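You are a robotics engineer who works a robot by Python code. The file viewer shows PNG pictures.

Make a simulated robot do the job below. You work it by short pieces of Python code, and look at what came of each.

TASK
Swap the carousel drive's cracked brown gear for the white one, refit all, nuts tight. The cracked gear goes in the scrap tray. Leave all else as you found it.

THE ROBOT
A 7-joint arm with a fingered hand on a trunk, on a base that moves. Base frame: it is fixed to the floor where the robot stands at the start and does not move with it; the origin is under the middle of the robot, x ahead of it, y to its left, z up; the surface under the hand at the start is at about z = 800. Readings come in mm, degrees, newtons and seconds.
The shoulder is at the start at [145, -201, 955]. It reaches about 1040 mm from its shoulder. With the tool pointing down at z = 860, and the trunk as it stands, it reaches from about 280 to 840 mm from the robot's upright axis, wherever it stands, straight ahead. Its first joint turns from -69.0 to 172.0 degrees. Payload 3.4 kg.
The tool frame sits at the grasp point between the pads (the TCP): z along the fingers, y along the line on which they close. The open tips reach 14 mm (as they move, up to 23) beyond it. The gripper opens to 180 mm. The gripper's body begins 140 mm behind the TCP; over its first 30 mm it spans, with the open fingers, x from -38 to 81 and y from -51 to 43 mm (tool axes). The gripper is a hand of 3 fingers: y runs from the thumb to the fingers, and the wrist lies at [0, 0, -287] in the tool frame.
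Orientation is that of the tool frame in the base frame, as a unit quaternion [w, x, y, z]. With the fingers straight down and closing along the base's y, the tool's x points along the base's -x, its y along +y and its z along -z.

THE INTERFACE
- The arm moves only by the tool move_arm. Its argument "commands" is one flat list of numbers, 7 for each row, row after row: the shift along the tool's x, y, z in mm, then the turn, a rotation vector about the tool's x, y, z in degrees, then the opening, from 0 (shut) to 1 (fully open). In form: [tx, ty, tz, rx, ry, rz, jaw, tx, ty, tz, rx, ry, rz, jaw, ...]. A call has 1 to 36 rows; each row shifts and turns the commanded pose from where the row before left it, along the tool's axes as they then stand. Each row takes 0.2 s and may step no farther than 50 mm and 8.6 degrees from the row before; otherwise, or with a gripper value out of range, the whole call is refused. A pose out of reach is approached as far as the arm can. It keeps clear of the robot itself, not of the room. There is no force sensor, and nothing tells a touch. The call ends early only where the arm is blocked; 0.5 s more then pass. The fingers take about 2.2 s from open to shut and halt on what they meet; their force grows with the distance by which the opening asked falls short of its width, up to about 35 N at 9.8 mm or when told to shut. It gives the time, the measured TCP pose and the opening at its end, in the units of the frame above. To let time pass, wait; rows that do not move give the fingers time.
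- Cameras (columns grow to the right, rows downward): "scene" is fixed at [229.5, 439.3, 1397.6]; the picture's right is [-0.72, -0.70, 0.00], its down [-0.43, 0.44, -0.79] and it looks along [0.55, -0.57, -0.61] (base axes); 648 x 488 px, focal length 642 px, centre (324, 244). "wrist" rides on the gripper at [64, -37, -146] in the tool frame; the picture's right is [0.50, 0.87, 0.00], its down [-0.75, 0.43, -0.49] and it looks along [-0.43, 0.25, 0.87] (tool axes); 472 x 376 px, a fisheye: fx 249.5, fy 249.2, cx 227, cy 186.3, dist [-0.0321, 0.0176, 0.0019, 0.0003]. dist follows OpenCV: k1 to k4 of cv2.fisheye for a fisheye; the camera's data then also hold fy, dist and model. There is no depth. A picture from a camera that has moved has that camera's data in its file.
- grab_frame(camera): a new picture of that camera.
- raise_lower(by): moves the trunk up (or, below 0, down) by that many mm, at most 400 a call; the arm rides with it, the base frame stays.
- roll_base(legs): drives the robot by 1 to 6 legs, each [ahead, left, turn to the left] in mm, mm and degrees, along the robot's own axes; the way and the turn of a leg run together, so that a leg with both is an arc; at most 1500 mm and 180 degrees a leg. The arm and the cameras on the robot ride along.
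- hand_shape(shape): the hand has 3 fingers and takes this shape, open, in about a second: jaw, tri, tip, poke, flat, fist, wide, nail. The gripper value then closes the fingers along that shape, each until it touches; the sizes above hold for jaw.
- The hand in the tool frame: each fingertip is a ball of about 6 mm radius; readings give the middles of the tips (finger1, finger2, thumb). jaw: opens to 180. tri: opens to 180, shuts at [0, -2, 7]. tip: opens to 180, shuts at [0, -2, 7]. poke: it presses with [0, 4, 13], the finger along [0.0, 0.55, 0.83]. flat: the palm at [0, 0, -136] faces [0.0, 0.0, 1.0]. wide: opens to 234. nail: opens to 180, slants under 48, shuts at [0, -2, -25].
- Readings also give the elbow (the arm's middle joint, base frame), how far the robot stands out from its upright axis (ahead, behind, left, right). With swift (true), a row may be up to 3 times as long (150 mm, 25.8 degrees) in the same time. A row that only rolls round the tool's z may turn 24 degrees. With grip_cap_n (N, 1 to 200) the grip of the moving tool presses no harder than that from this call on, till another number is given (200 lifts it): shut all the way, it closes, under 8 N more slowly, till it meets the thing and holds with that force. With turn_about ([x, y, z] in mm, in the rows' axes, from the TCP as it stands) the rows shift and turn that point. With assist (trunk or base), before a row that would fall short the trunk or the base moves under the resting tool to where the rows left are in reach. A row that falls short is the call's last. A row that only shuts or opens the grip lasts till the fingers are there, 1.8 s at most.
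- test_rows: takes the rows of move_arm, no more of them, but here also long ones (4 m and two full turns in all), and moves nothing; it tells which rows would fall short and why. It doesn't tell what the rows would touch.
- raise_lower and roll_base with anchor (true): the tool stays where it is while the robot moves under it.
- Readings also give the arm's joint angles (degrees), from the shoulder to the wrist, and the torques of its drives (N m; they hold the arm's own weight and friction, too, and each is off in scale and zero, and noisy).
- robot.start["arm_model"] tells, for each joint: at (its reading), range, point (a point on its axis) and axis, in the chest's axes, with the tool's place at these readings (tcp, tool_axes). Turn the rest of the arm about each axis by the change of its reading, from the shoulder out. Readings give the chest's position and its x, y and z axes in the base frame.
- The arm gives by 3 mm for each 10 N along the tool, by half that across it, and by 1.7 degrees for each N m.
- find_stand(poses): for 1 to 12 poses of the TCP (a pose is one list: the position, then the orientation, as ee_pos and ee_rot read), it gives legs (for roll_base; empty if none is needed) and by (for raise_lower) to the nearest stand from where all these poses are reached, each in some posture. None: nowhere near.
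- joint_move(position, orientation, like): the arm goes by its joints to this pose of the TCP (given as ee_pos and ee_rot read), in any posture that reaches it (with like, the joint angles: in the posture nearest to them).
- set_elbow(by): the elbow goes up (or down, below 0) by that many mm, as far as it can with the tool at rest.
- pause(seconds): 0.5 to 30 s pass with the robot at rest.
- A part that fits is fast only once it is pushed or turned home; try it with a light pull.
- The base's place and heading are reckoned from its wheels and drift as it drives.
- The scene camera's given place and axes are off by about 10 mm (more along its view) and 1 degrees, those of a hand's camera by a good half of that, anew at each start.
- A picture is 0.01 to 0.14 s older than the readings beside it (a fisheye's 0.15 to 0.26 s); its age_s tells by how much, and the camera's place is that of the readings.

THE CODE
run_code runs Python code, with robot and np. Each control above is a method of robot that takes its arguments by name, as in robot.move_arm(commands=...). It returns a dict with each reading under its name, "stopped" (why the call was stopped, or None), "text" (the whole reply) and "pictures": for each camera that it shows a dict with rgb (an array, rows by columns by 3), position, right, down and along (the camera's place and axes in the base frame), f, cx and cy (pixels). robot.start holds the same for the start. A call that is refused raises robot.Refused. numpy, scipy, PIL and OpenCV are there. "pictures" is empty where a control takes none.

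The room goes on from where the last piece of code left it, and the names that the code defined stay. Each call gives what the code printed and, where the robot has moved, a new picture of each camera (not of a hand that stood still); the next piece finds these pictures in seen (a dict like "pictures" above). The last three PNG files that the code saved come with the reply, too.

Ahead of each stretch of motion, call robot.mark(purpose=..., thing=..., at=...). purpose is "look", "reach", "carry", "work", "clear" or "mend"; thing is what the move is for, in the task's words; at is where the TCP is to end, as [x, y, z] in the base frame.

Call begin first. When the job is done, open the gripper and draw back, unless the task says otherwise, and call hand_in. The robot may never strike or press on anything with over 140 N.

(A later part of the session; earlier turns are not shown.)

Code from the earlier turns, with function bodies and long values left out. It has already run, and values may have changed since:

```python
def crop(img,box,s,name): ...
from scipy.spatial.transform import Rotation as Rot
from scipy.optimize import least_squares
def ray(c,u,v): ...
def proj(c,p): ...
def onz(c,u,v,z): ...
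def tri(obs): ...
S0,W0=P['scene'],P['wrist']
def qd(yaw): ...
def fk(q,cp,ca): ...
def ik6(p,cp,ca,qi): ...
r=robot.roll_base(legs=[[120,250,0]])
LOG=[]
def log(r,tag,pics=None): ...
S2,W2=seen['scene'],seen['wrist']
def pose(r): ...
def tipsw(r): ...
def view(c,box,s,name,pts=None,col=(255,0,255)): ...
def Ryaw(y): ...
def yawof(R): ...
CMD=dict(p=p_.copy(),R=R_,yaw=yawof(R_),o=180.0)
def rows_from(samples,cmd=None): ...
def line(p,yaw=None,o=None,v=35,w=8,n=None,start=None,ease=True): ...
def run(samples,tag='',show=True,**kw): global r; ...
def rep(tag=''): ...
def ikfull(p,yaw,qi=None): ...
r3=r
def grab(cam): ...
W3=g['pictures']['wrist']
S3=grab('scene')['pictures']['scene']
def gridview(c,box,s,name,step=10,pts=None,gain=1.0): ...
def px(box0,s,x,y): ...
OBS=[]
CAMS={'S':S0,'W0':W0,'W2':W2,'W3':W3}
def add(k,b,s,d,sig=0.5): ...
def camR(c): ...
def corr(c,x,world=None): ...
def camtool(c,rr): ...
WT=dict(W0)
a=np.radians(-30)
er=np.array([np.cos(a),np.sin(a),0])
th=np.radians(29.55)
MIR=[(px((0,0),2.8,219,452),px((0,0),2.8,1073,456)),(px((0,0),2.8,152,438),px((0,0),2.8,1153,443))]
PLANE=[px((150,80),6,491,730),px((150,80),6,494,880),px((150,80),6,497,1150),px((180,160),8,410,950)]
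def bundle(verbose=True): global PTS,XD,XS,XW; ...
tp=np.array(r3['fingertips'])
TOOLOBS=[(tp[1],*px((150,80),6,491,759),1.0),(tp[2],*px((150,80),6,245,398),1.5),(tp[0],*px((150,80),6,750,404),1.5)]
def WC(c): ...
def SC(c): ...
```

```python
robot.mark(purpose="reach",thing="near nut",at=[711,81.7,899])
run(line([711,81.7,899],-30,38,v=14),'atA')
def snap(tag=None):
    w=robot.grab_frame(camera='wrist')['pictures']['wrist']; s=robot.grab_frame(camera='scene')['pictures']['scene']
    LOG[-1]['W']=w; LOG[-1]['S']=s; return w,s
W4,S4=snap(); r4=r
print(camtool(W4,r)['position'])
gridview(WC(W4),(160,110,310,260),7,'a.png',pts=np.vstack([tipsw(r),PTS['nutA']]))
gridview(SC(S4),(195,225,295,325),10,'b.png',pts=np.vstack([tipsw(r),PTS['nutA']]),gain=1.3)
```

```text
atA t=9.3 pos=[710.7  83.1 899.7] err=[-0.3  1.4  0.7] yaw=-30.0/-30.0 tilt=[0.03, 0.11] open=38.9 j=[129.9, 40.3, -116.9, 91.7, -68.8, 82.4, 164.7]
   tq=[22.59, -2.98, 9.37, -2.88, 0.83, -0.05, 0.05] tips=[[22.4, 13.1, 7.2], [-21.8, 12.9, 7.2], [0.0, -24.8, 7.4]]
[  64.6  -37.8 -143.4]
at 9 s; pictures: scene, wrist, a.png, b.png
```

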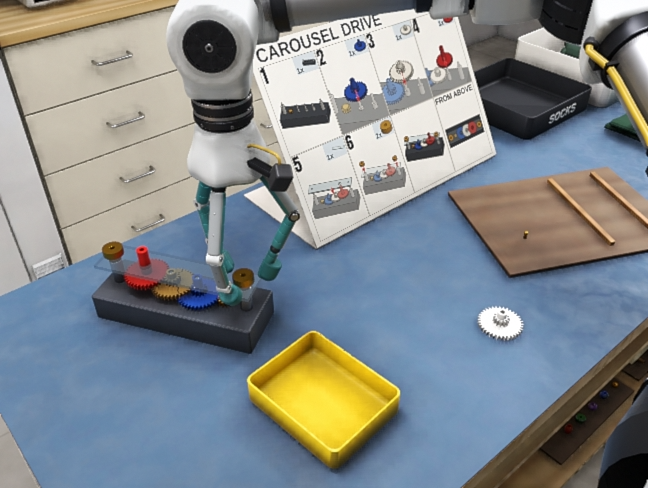

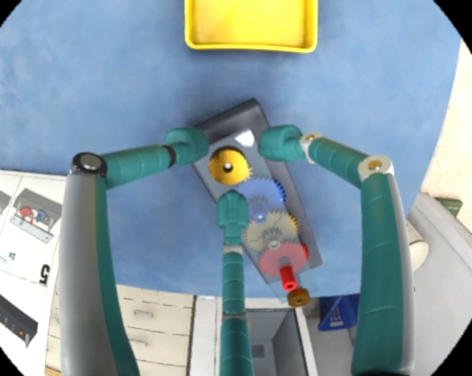

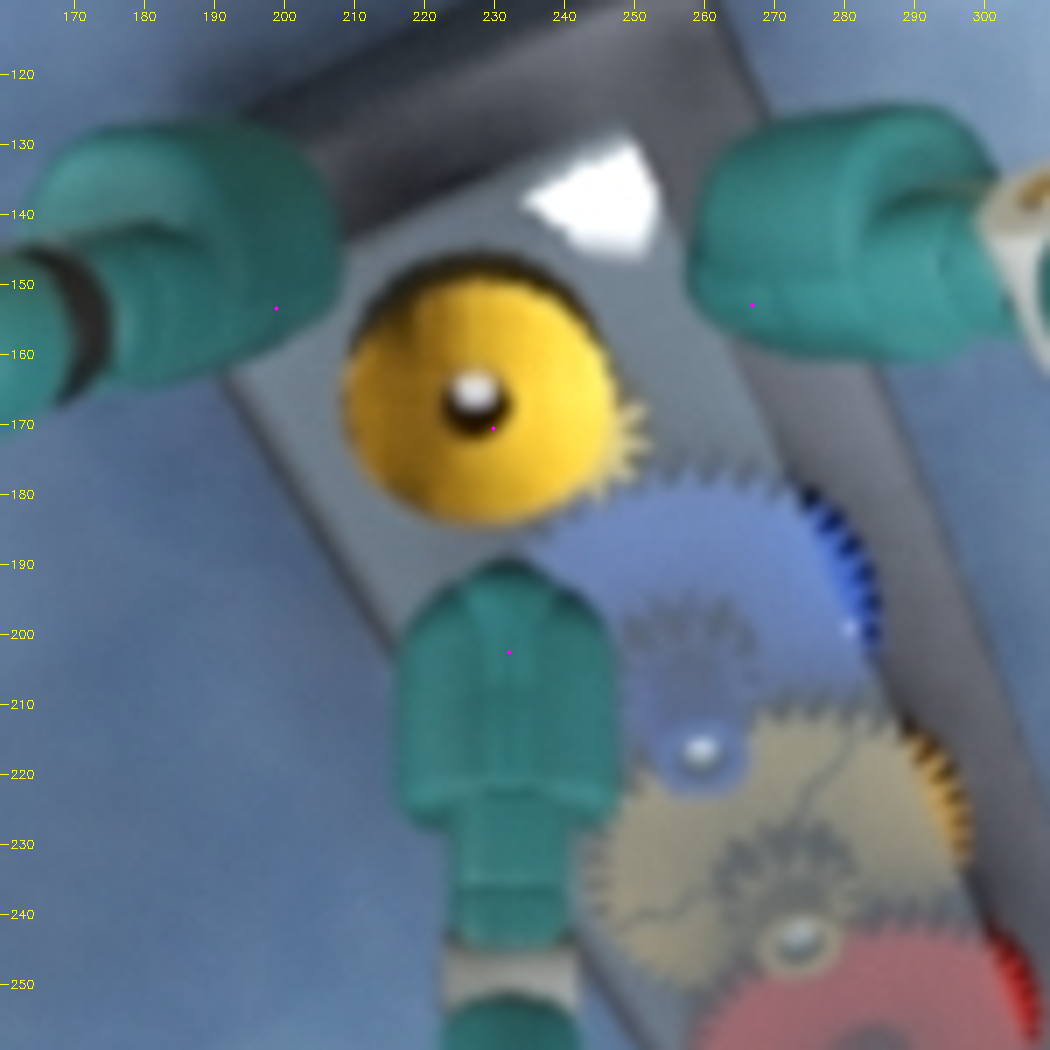

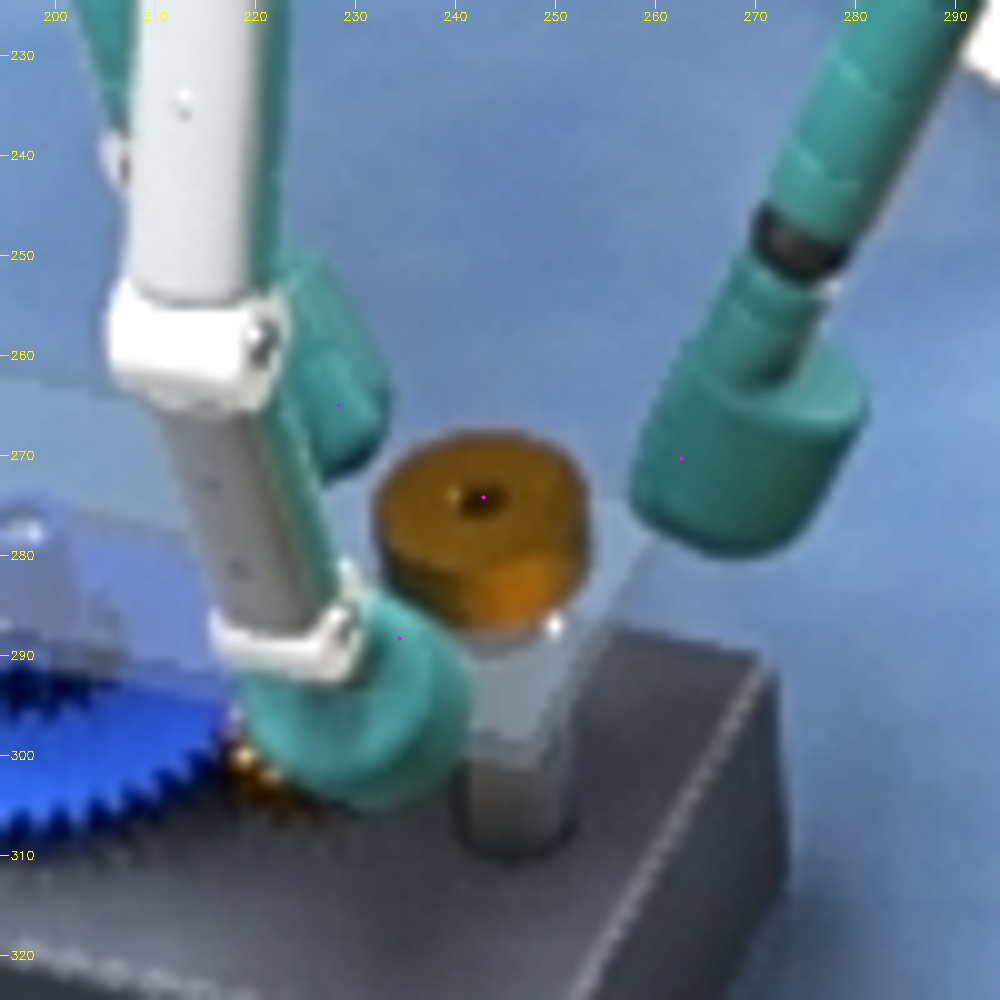

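```python
robot.mark(purpose="reach",thing="near nut",at=[710,78.7,898])
p=np.array([710,78.7,898.])
run(line(p,-30,34,n=1)+[(p,-30,0)],'gripA',grip_cap_n=8)
def circ(r):
    t=np.array(r['fingertips']); s=least_squares(lambda x:np.hypot(*(t[:,:2]-x[:2]).T)-x[2],[0,0,15]).x
    d=Ryaw(CMD['yaw']).apply([s[0],s[1],0]); return s,d
print(circ(r))
W5,S5=snap(); r5=r
print(camtool(W5,r)['position'])
gridview(WC(W5),(160,110,310,260),7,'a.png',pts=np.vstack([tipsw(r),PTS['nutA']]))
gridview(SC(S5),(195,225,295,325),10,'b.png',pts=np.vstack([tipsw(r),PTS['nutA']]),gain=1.3)
```

```text
gripA t=11.0 pos=[709.6  80.2 898. ] err=[-0.4  1.5  0. ] yaw=-30.0/-30.0 tilt=[0.03, 0.11] open=21.2 j=[129.9, 40.8, -117.0, 92.1, -69.0, 82.3, 164.6]
   tq=[23.82, -3.31, 10.05, -3.44, 0.76, -0.29, 0.02] tips=[[13.3, 6.9, 7.5], [-16.4, 9.5, 7.1], [-0.2, -14.4, 7.1]]
(array([-2.1,  1.7, 16.3]), array([2.7, 0.5, 0. ]))
[  65.4  -37.4 -144.2]
at 11 s; pictures: scene, wrist, a.png, b.png
```

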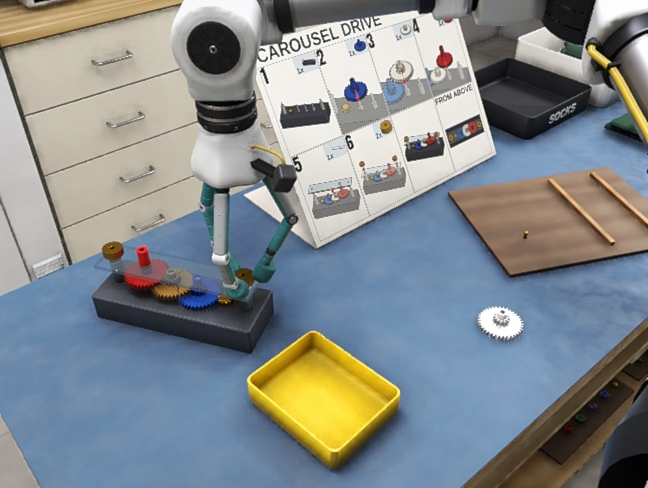

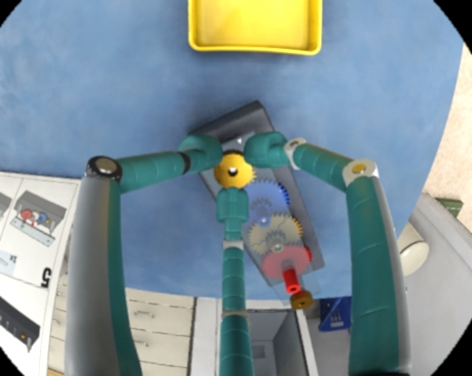

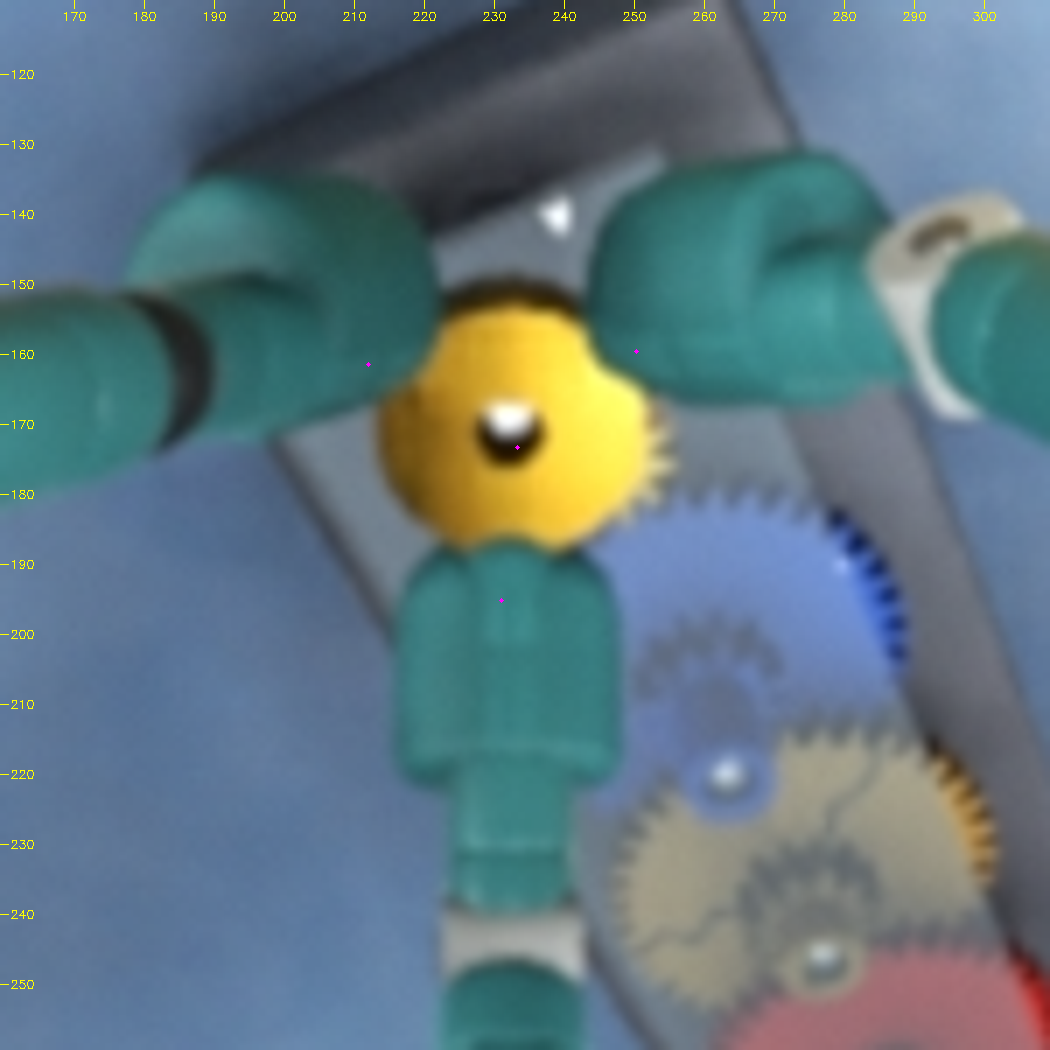

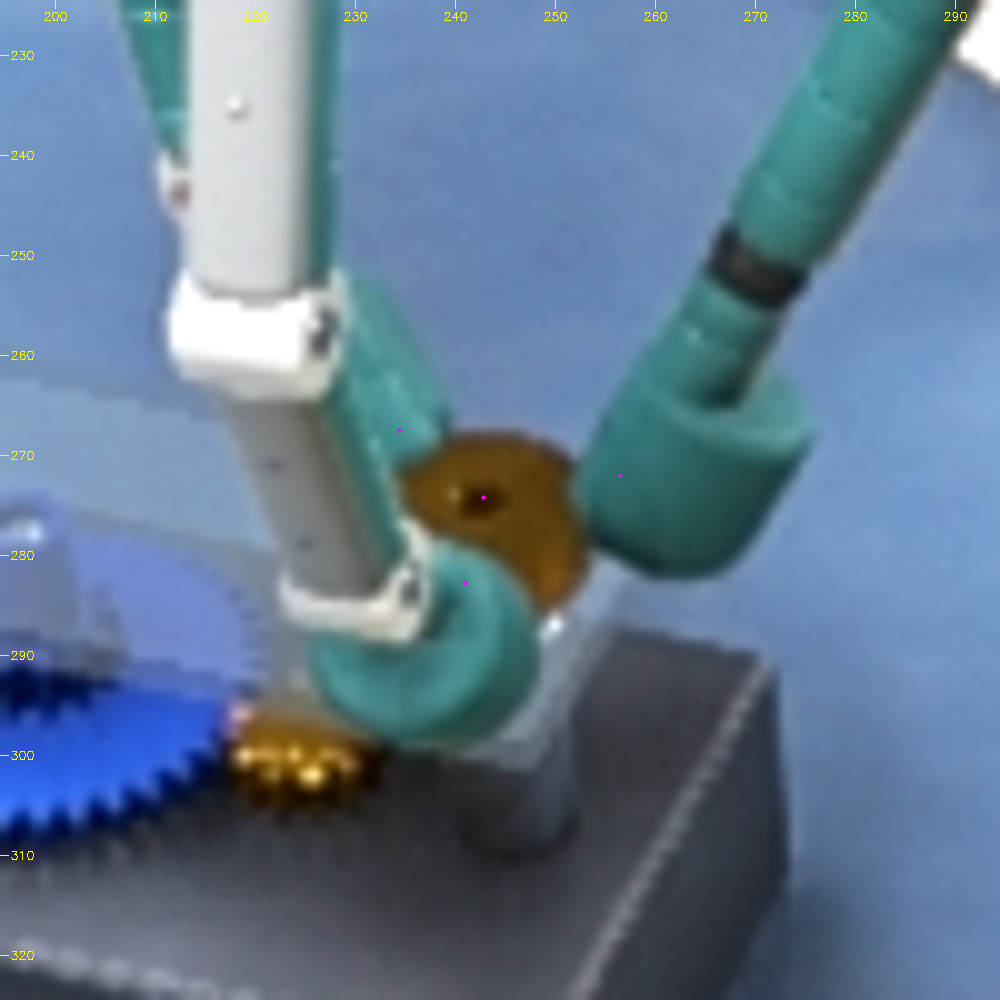

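```python
robot.mark(purpose="reach",thing="near nut",at=[712.3,79,894.5])
p0=CMD['p'].copy(); p=np.array([712.3,79.0,894.5])
run([(p0,-30,31),(p,-30,31),(p,-30,0)],'gripA2',grip_cap_n=8)
print(circ(r))
W6,S6=snap(); r6=r
print(camtool(W6,r)['position'])
gridview(WC(W6),(160,110,310,260),7,'a.png',pts=np.vstack([tipsw(r),PTS['nutA']]))
gridview(SC(S6),(195,225,295,325),10,'b.png',pts=np.vstack([tipsw(r),PTS['nutA']]),gain=1.3)
```

```text
gripA2 t=13.5 pos=[710.7  81.1 893.8] err=[-1.6  2.1 -0.7] yaw=-30.0/-30.0 tilt=[0.06, 0.22] open=21.2 j=[129.5, 40.7, -117.1, 91.8, -69.2, 82.0, 164.4]
   tq=[23.6, -2.78, 9.38, -3.21, 0.44, -0.21, 0.04] tips=[[14.0, 8.2, 6.0], [-14.9, 9.8, 7.2], [0.5, -15.0, 6.9]]
(array([-0.9,  1.3, 16.4]), array([1.4, 0.7, 0. ]))
[  63.   -38.3 -144.7]
at 14 s; pictures: scene, wrist, a.png, b.png
```

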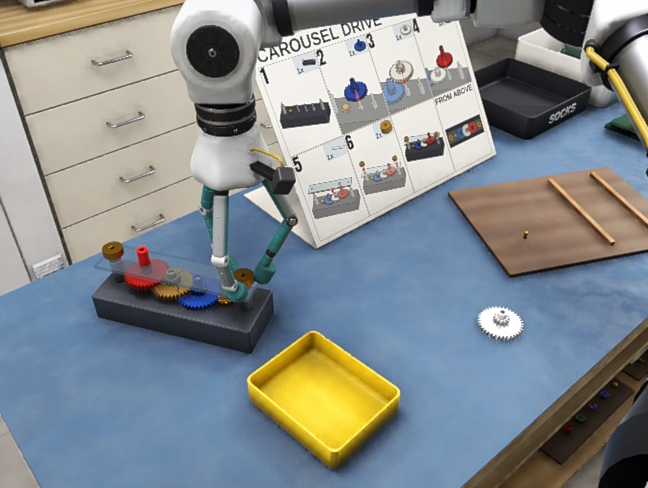

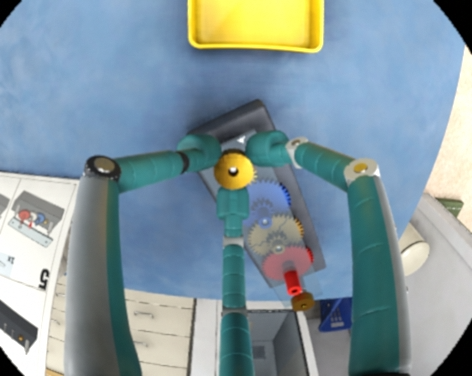

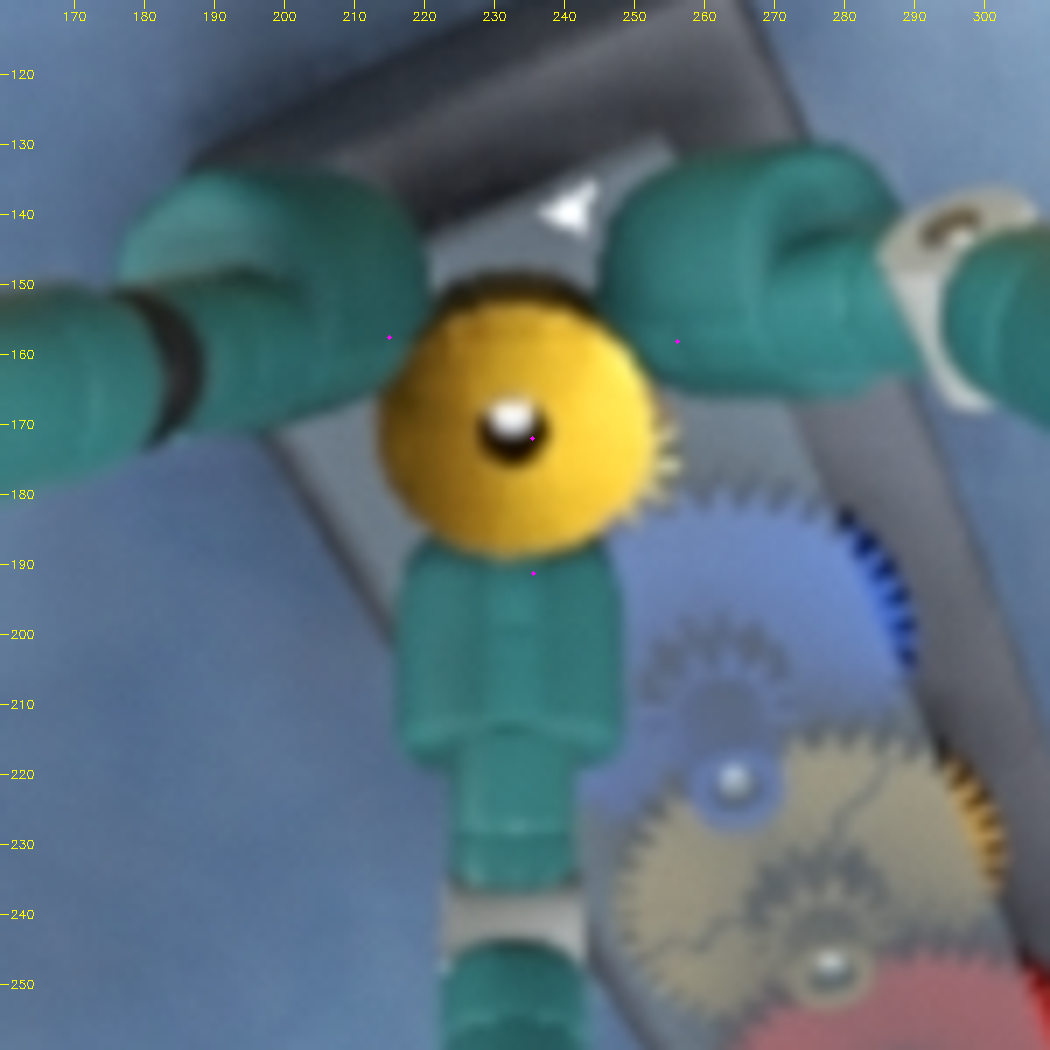

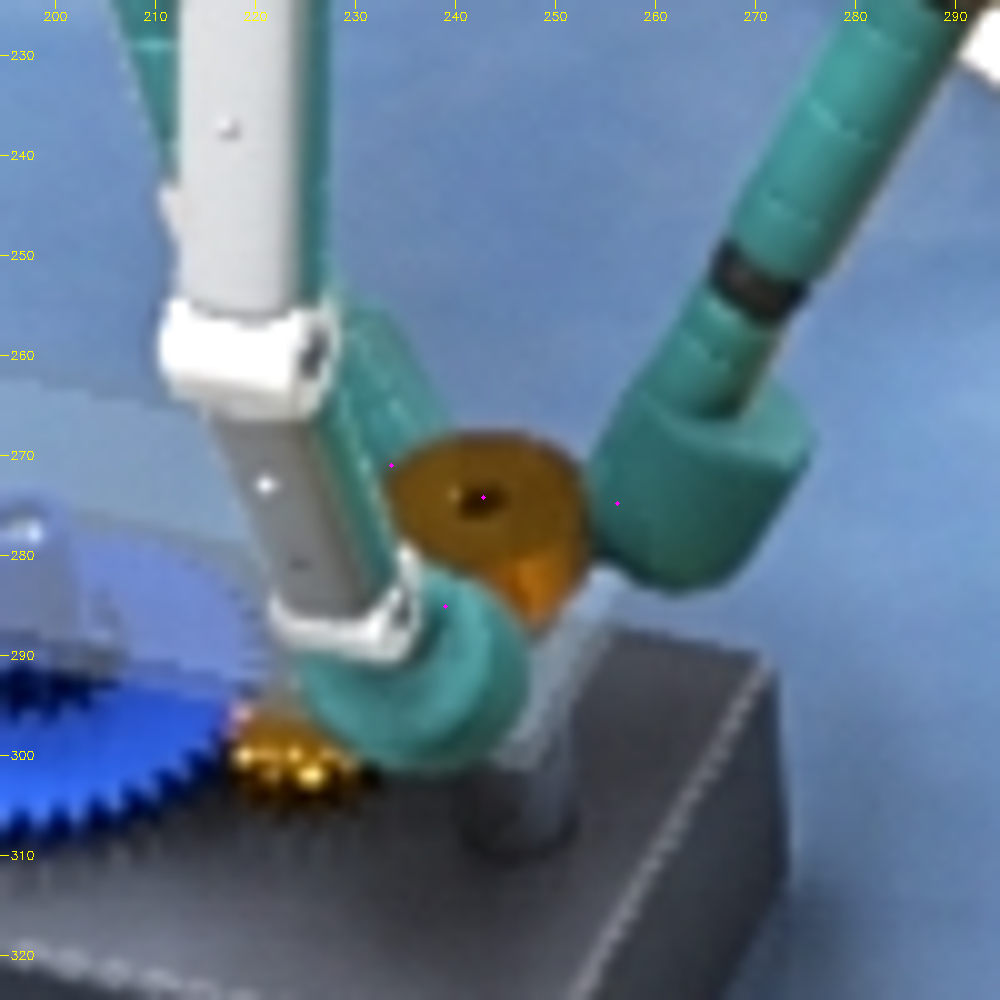

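```python
robot.mark(purpose="work",thing="near nut (unscrew)",at=[712.3,79,894.5])
p=CMD['p'].copy()
run([(p,-30,0),(p,-22,0),(p,-8,0),(p,10,0)],'turnA',grip_cap_n=200)
print(circ(r))
W7,S7=snap(); r7=r
gridview(WC(W7),(160,110,330,310),5,'a.png')
gridview(SC(S7),(80,210,300,360),5,'b.png',pts=np.array([PTS[k] for k in ('nutA','nutB','red','bnp','bfp','bnm')]),gain=1.3)
```

```text
turnA t=14.9 pos=[711.1  78.4 892.1] err=[-1.2 -0.6 -2.4] yaw=9.9/10.0 tilt=[-0.25, 0.21] open=22.2 j=[127.3, 41.5, -113.7, 91.7, -71.0, 83.9, 124.9]
   tq=[23.25, -4.84, 11.13, -2.66, 1.39, -0.57, -0.05] tips=[[12.7, 5.0, 6.7], [-14.1, 10.0, 6.7], [-0.3, -13.2, 4.6]]
(array([-1.8,  1.6, 14.9]), array([1.5, 1.9, 0. ]))
at 15 s; pictures: scene, wrist, a.png, b.png
```

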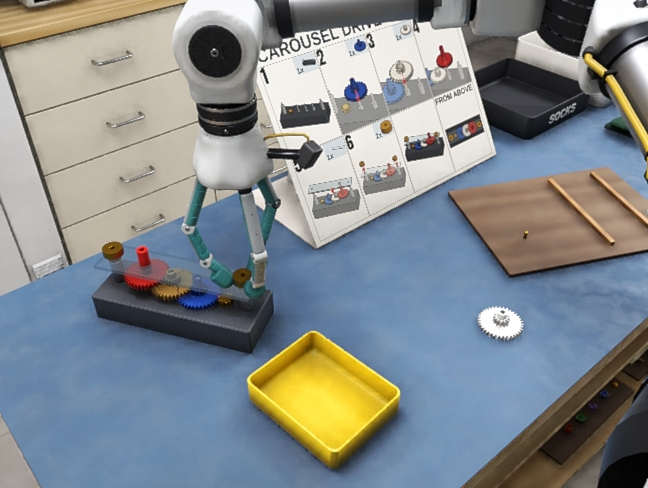

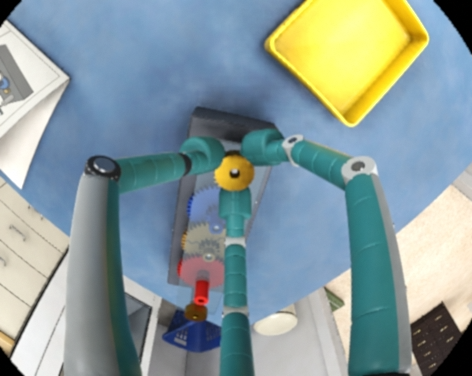

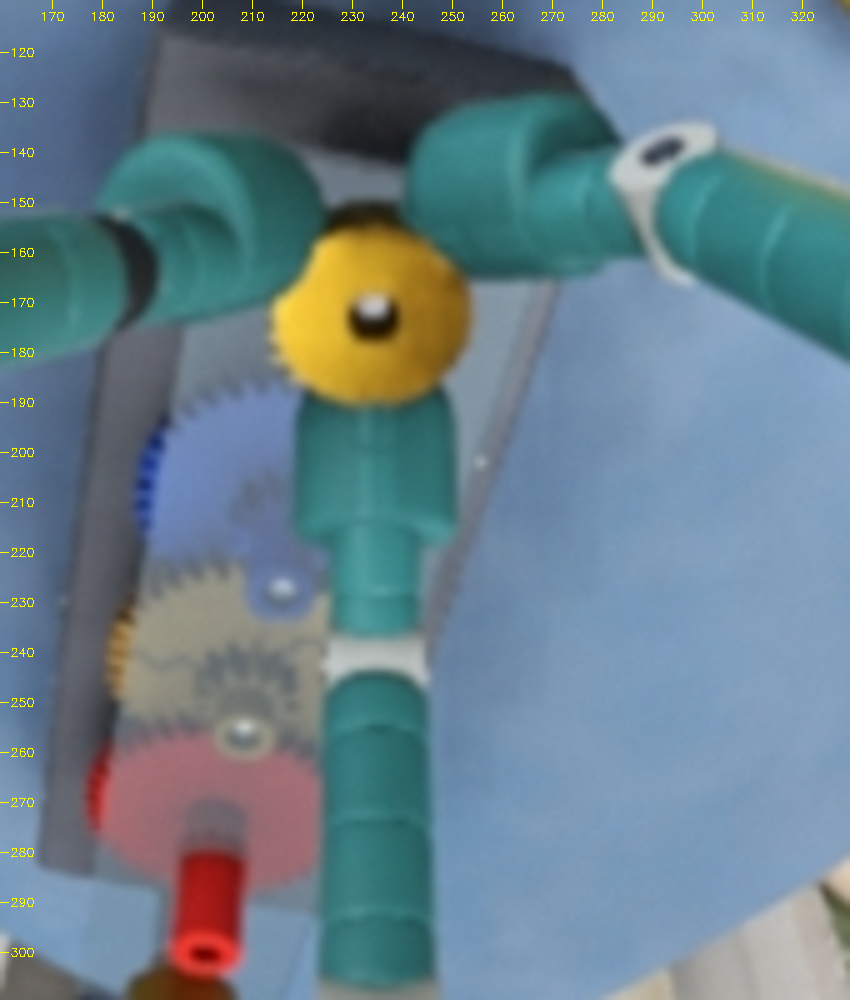

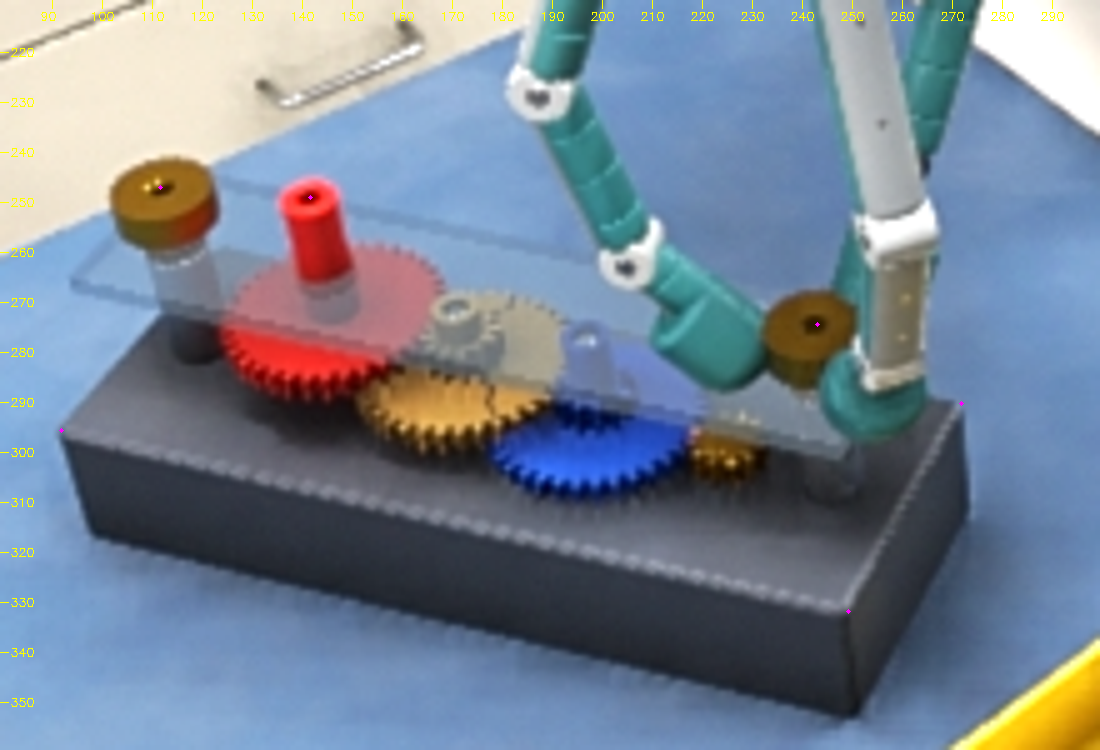

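```python
def roll(yaw,dz=0,o=None,w=22):
    n=int(np.ceil(abs(yaw-CMD['yaw'])/w))
    return line(CMD['p']+[0,0,dz],yaw,o,n=n,ease=False)
robot.mark(purpose="work",thing="near nut (unscrew)",at=[712.3,79,896.5])
try:
    run(roll(296,2.0),'turnA',grip_cap_n=25)
except robot.Refused as e:
    print('refused',e)
    run(roll(150)+line(CMD['p']+[0,0,2],158,n=1,start=(CMD['p'],150,0))+line(CMD['p']+[0,0,2],296,n=7,ease=False,start=(CMD['p']+[0,0,2],158,0)),'turnA',grip_cap_n=25)
print(circ(r))
W8,S8=snap(); r8=r
gridview(WC(W8),(160,110,310,260),7,'a.png')
gridview(SC(S8),(195,225,295,325),10,'b.png',pts=np.vstack([tipsw(r),PTS['nutA']]),gain=1.3)
```

```text
turnA t=18.2 pos=[710.2  79.1 895.8] err=[-2.1  0.1 -0.7] yaw=-63.9/296.0 tilt=[0.0, 0.0] open=0.0 j=[114.1, 43.2, -94.5, 91.0, -80.8, 94.3, -158.6]
   tq=[23.62, -2.05, 10.16, -0.93, 1.29, -0.17, 0.03] tips=[[-15.1, 1.9, 2.1], [1.7, -12.2, 3.1], [-0.1, 7.4, 2.6]]
(array([-4.8, -2.9, 11.3]), array([-0.5, -5.6,  0. ]))
at 18 s; pictures: scene, wrist, a.png, b.png
```

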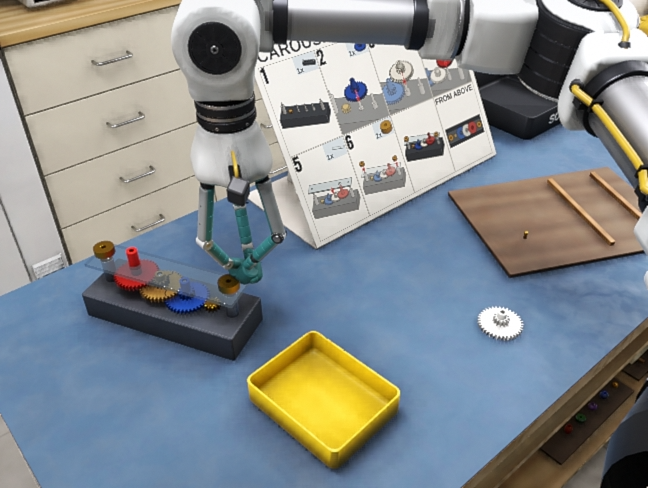

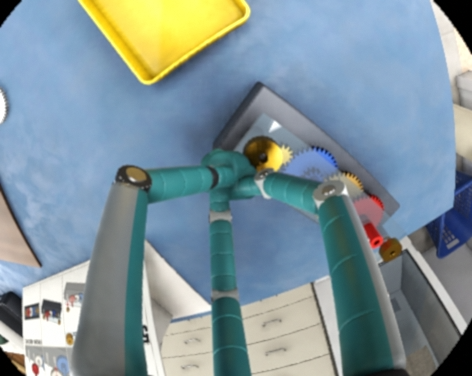

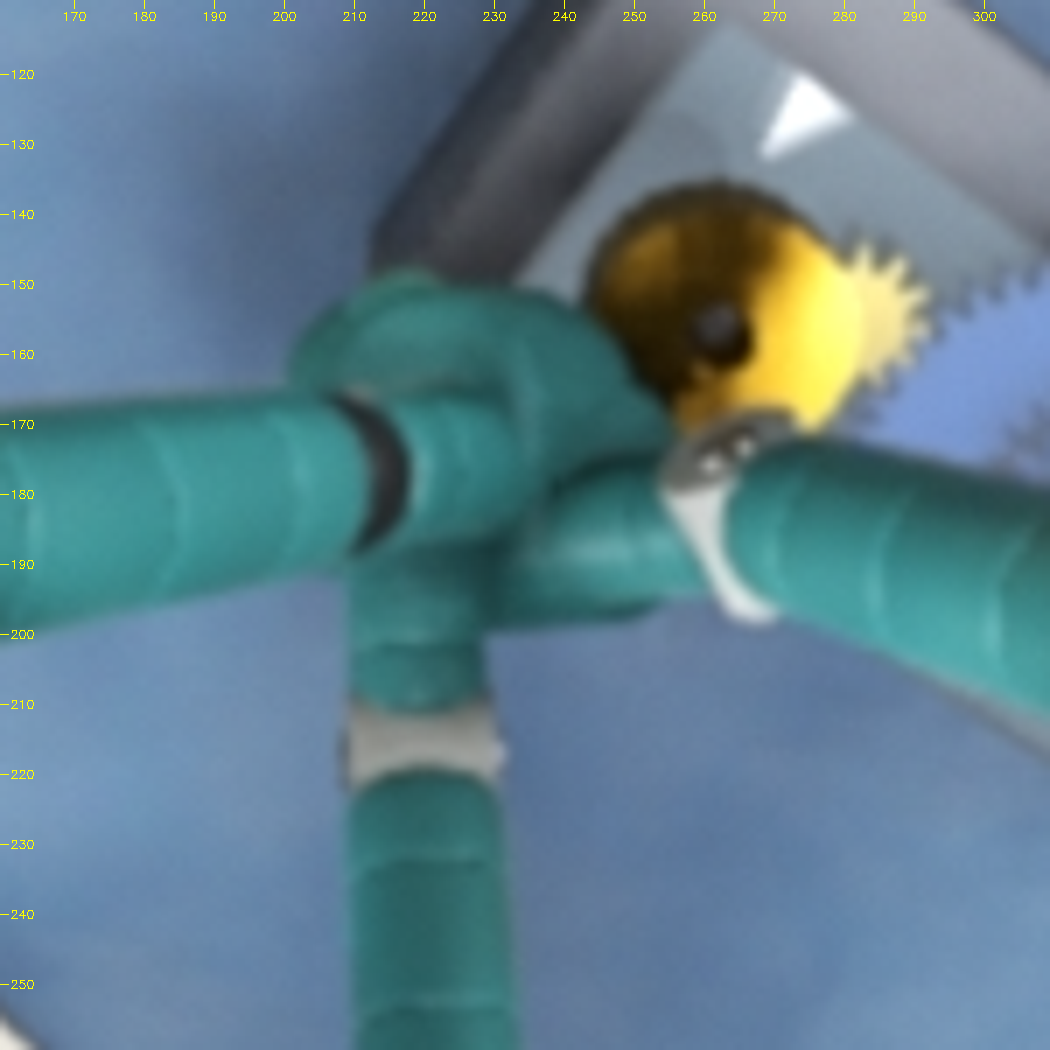

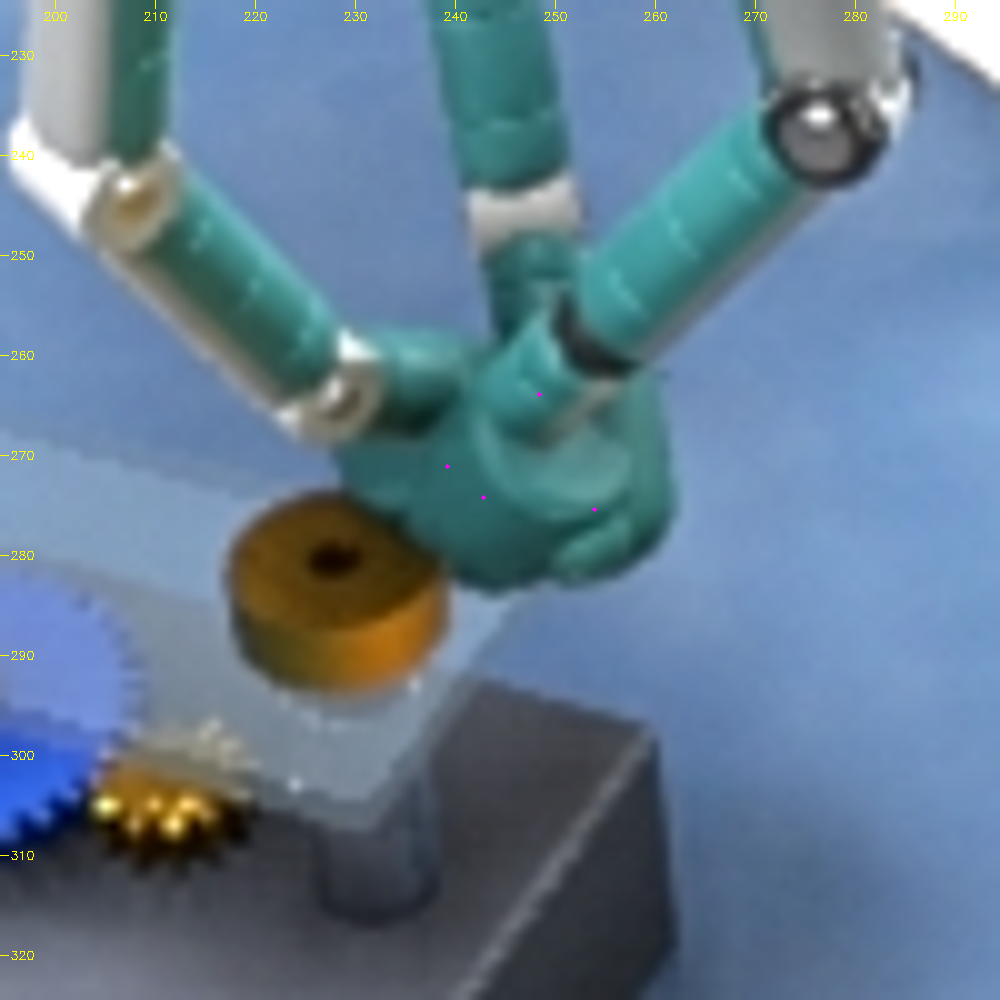

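```python
gridview(S8,(70,220,290,370),5,'a.png',gain=1.3)
gridview(W8,(200,70,420,280),5,'b.png')
gridview(S7,(195,235,275,305),14,'c.png',gain=1.3)
```

```text
at 18 s; pictures: a.png, b.png, c.png
```

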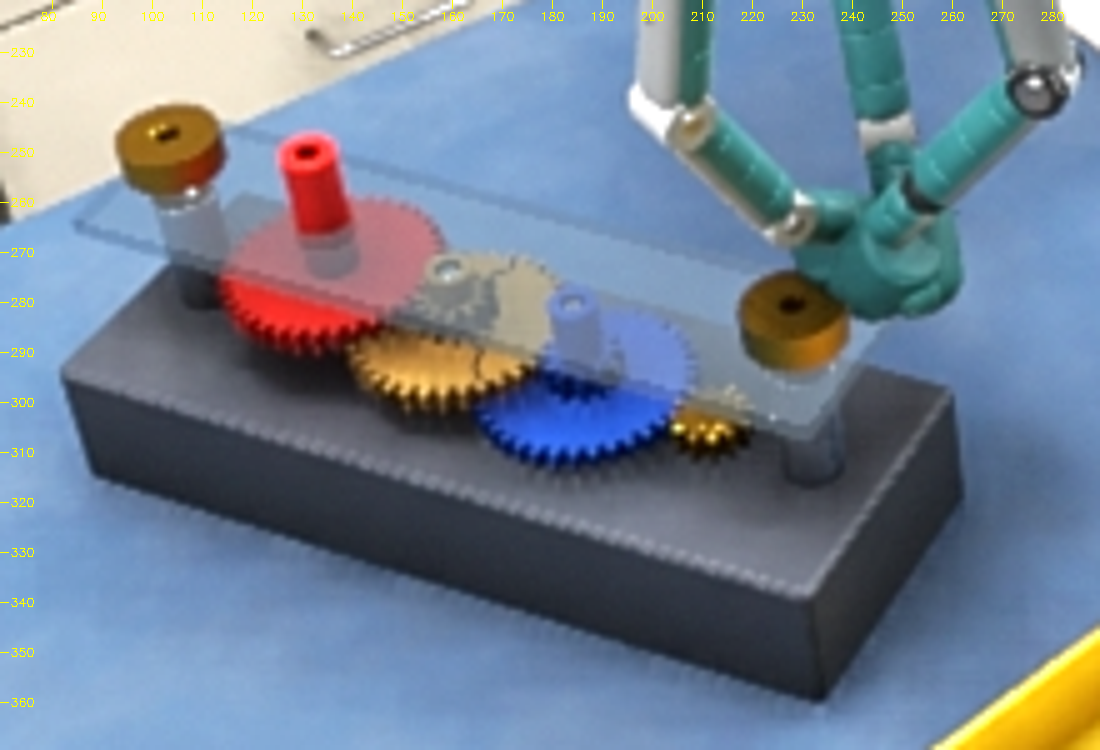

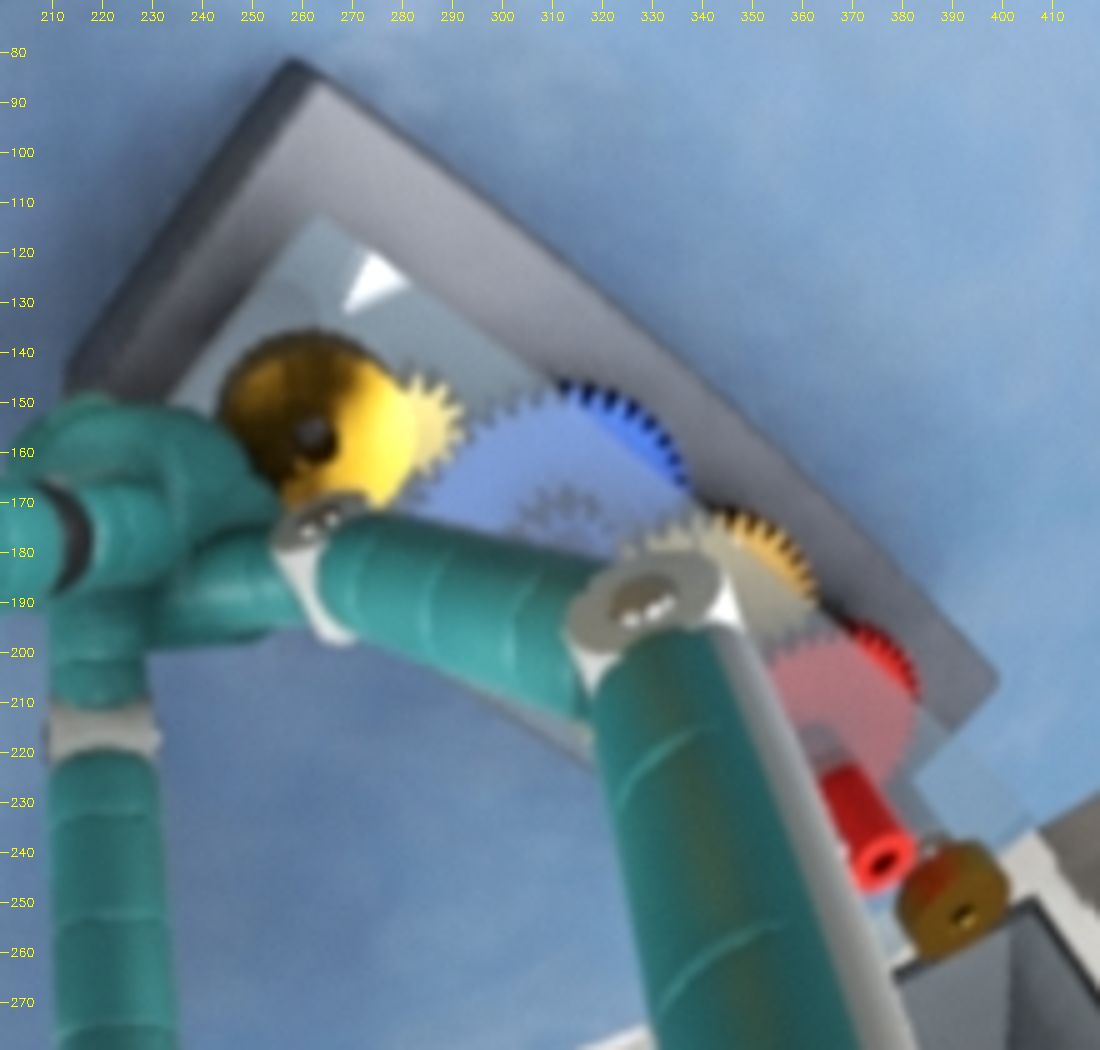

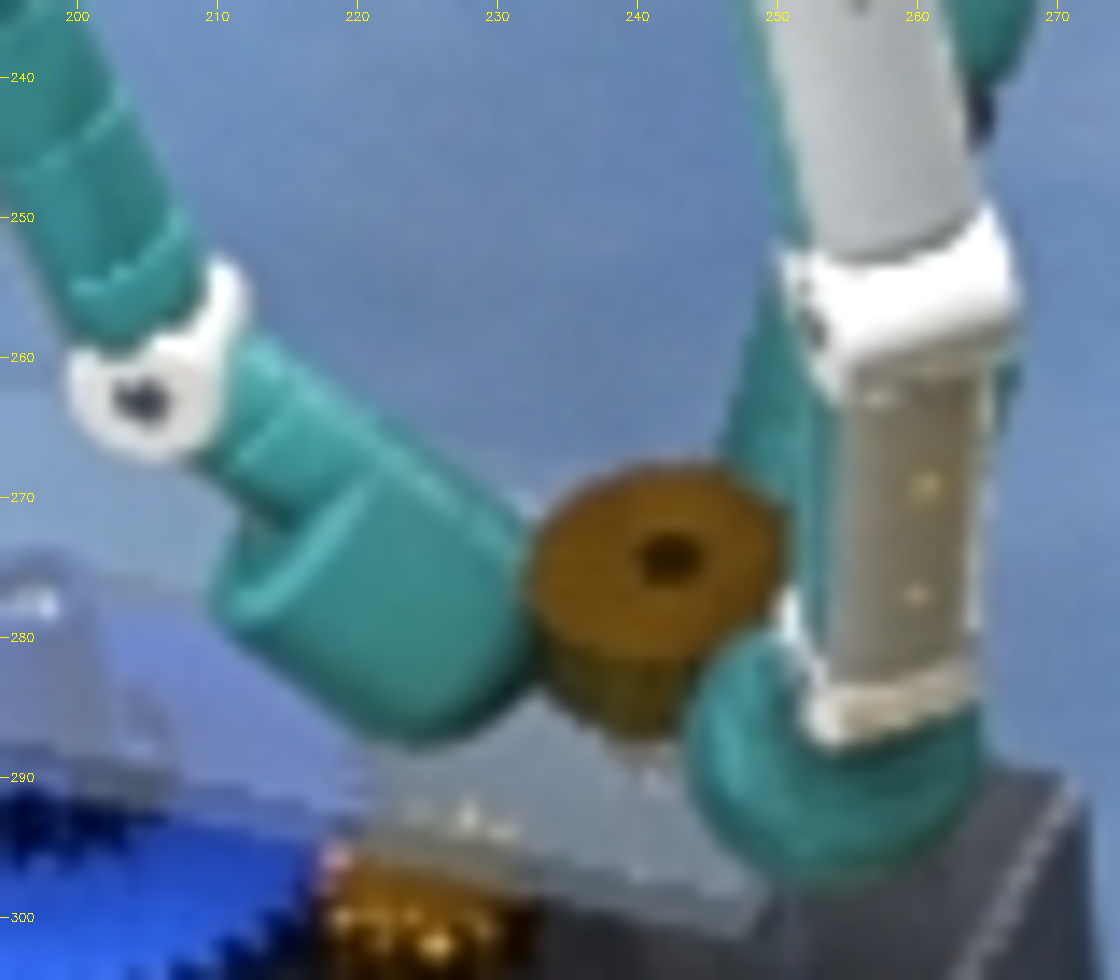

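```python
# frames: key -> (cmd pos, cmd yaw, drive epoch) ; observations in pixel coordinates
def cmdof(rr): 
    for L in LOG:
        if L['r'].get('t')==rr['t'] and 'cmd' in L: return L['cmd']
FR={'W2':(np.array([591.8,9.9,1021.1]),-0.3,0)}
for k,rr,e in [('W3',r3,0),('W4',r4,0),('W5',r5,0),('W6',r6,0),('W7',r7,0),('W8',r8,1)]:
    c=cmdof(rr); FR[k]=(c['p'],c['yaw'],e)
O2=[o for o in OBS if o[0] in('W2','W3')]+[('S0',)+o[1:] for o in OBS if o[0]=='S']
def add2(k,b,s,d,sig=0.5):
    for n,(x,y) in d.items(): O2.append((k,n,*px(b,s,x,y),sig))
add2('W4',(160,110),7,dict(nutA=(477,400),blue=(702,755),brown=(798,942)),0.4)
add2('W5',(160,110),7,dict(nutA=(511,431),blue=(727,779),brown=(822,962)),0.4)
add2('W5',(160,110),7,dict(cnp=(660,148)),1)
add2('W6',(160,110),7,dict(nutA=(514,430),blue=(735,785),brown=(829,970)),0.4)
add2('W7',(160,110),5,dict(nutA=(373,316),blue=(281,591),brown=(243,733),red=(205,952)),0.4)
add2('W7',(160,110),5,dict(bfp=(38,868),bnp=(163,35)),1.0); O2[-2]=('W7','bfm')+O2[-2][2:]; O2[-1]=('W7','bnm')+O2[-1][2:]
add2('W8',(200,70),5,dict(nutA=(314,438),red=(883,861),nutB=(961,914)),0.5)
add2('W8',(200,70),5,dict(bnp=(318,78),bfp=(1003,680),cnp=(318,212)),1.0)
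add2('S1',(70,220),5,dict(nutA=(792,305),nutB=(167,133),red=(307,152),brown=(448,269),blue=(573,301)),0.4)
add2('S1',(70,220),5,dict(bnp=(813,599),bnm=(951,390),bfp=(61,371),cfp=(73,222),cnp=(810,426)),0.8)
PN=['L','zn','xb','xw','xr','za','zr','bx0','bx1','bw','zt','cx0','cx1','cw','zc']
PV=np.array([179,891,63,100,135,871,899,-20,200,39,837,-16,195,24,876.])
def dmodel(v):
    d=dict(zip(PN,v)); m=dict(nutA=[0,0,d['zn']],nutB=[d['L'],0,d['zn']],blue=[d['xb'],0,d['za']],brown=[d['xw'],0,d['za']],red=[d['xr'],0,d['zr']])
    for a,x in (('n','0'),('f','1')):
        for b,s in (('p',1),('m',-1)):
            m['b'+a+b]=[d['bx'+x],s*d['bw'],d['zt']]; m['c'+a+b]=[d['cx'+x],s*d['cw'],d['zc']]
    return {k:np.array(x,float) for k,x in m.items()}
def d2w(e,p):
    p=np.asarray(p,float); return Rot.from_euler('z',e[2],degrees=True).apply(p)+[e[0],e[1],0]
def wcam(p,yaw,xw,xe=np.zeros(6)):
    ct=corr(WT,xw); R=Rot.from_rotvec(np.radians(xe[3:]))*Ryaw(yaw); d=dict(ct)
    d.update(position=np.array(p)+xe[:3]+R.apply(ct['position']),right=R.apply(ct['right']),down=R.apply(ct['down']),along=R.apply(ct['along'])); return d
EP=[[711,81,26],[716,102,22]]
SOBS=[(cmdof(r3),r3['fingertips'][2],267.2,241.0),(cmdof(r4),r4['fingertips'][2],262.6,271),(cmdof(r4),r4['fingertips'][1],228.4,265.8),(dict(p=FR['W2'][0],yaw=-0.3),LOG[0]['r']['fingertips'][1],272,193)]
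def bundle2(verbose=True):
    global XW,XS,PV,EP,XE,FREE
    wk=list(FR); free=sorted({o[1] for o in O2 if o[1] not in dmodel(PV) and sum(q[1]==o[1] for q in O2)>1})
    obs=[o for o in O2 if o[1] in free or o[1] in dmodel(PV)]; nE=len(EP); nP=len(PV)
    def un(x):
        i=12; pv=x[i:i+nP]; i+=nP; ep=x[i:i+3*nE].reshape(-1,3); i+=3*nE; xe=x[i:i+6*len(wk)].reshape(-1,6); i+=6*len(wk)
        return x[:6],x[6:12],pv,ep,xe,x[i:].reshape(-1,3)
    def f(x):
        xw,xs,pv,ep,xe,fp=un(x); m=dmodel(pv); sc=corr(S0,xs); cs={k:wcam(*FR[k][:2],xw,xe[i]) for i,k in enumerate(wk)}; res=[]
        for o in obs:
            c,e=(sc,int(o[0][1:])) if o[0][0]=='S' else (cs[o[0]],FR[o[0]][2])
            p=d2w(ep[e],m[o[1]]) if o[1] in m else fp[free.index(o[1])]
            res.append((proj(c,p)-o[2:4])/o[4])
        ct=corr(WT,xw); n=WT['right']; ex=[]
        for a,b in MIR:
            o1,d1=ray(ct,*a);o2,d2=ray(ct,*b); o2=o2-2*n*(o2@n); d2=d2-2*n*(d2@n)
            p1=o1+d1*85; p2=o2+d2*((p1-o2)@d2); ex+=list(p1-p2)
        for a,dist in zip(PLANE,[190,170,140,225]):
            o1,d1=ray(ct,*a); ex.append((o1+d1*dist)@n/0.3)
        for p,u,v,s in TOOLOBS: ex+=list((proj(ct,p)-[u,v])/s)
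        for c,t,u,v in SOBS: ex+=list((proj(sc,c['p']+Ryaw(c['yaw']).apply(t))-[u,v])/1.2)
        return np.r_[np.concatenate(res),ex,xw/[4,4,5,.6,.6,.6],xs/[8,8,12,1,1,1],(xe/[.7,.7,.7,.12,.12,.15]).ravel()]
    s=least_squares(f,np.r_[XW,XS,PV,np.ravel(EP),np.zeros(6*len(wk)),np.ravel([PTS[n] for n in free])],loss='soft_l1')
    XW,XS,PV,EP,xe,fp=un(s.x); EP=[list(e) for e in EP]; XE=dict(zip(wk,xe)); FREE=dict(zip(free,fp))
    C=un(np.sqrt(np.diag(np.linalg.inv(s.jac.T@s.jac))))
    if verbose:
        print('XW',XW.round(2).tolist(),C[0].round(2).tolist());print('XS',XS.round(2).tolist())
        print({n:(round(v,1),round(c,1)) for n,v,c in zip(PN,PV.tolist(),C[2].tolist())}); print('EP',np.round(EP,2).tolist())
        print({k:v.round(2).tolist() for k,v in XE.items()}); print(FREE)
        rs=s.fun[:2*len(obs)].reshape(-1,2)
        print('big',[(o[0],o[1],(q*o[4]).round(1).tolist()) for o,q in zip(obs,rs) if np.abs(q).max()>2])
bundle2()
print(proj(corr(WT,XW),np.array([[0,0,z] for z in (0,5,10,15,20,40)])))
```

```text
XW [-2.71, 2.84, 0.32, 0.42, -0.1, 0.17] [0.54, 0.93, 1.66, 0.25, 0.17, 0.2]
XS [0.05, 1.79, 3.79, 0.1, 0.08, 0.53]
{'L': (181.4, 1.6), 'zn': (891.0, 1.3), 'xb': (64.1, 0.7), 'xw': (100.4, 1.0), 'xr': (136.9, 1.3), 'za': (870.9, 1.4), 'zr': (898.4, 1.4), 'bx0': (-19.2, 0.6), 'bx1': (199.5, 2.0), 'bw': (39.0, 0.5), 'zt': (836.8, 1.7), 'cx0': (-15.1, 0.5), 'cx1': (196.1, 1.9), 'cw': (24.0, 0.4), 'zc': (876.1, 1.5)}
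EP [[712.23, 80.19, 26.15], [716.59, 99.65, 21.75]]
{'W2': [0.32, 0.1, 0.22, 0.04, -0.03, 0.01], 'W3': [1.24, -0.28, 0.39, 0.0, -0.02, -0.04], 'W4': [1.08, 1.07, 0.48, 0.01, -0.0, 0.07], 'W5': [-0.31, 0.75, -0.17, 0.01, 0.01, 0.08], 'W6': [-0.78, 0.26, -0.3, 0.0, 0.01, 0.05], 'W7': [-0.33, -1.41, -0.87, -0.02, 0.08, -0.47], 'W8': [-0.33, -0.93, 0.14, -0.0, 0.0, -0.01]}
{'bc2': array([ 705.6, -352.8,  807.9]), 'peg': array([ 549.7, -330.9,  814.5]), 'sheet': array([763.5, -97.3, 803.7]), 'sheetb': array([ 957.1, -120.5,  799.5])}
big []
[[231.6 172.1]
 [231.4 168.8]
 [231.3 165.8]
 [231.2 162.9]
 [231.1 160.1]
 [230.7 150.3]]
at 18 s; pictures: none, as the robot has not moved
```

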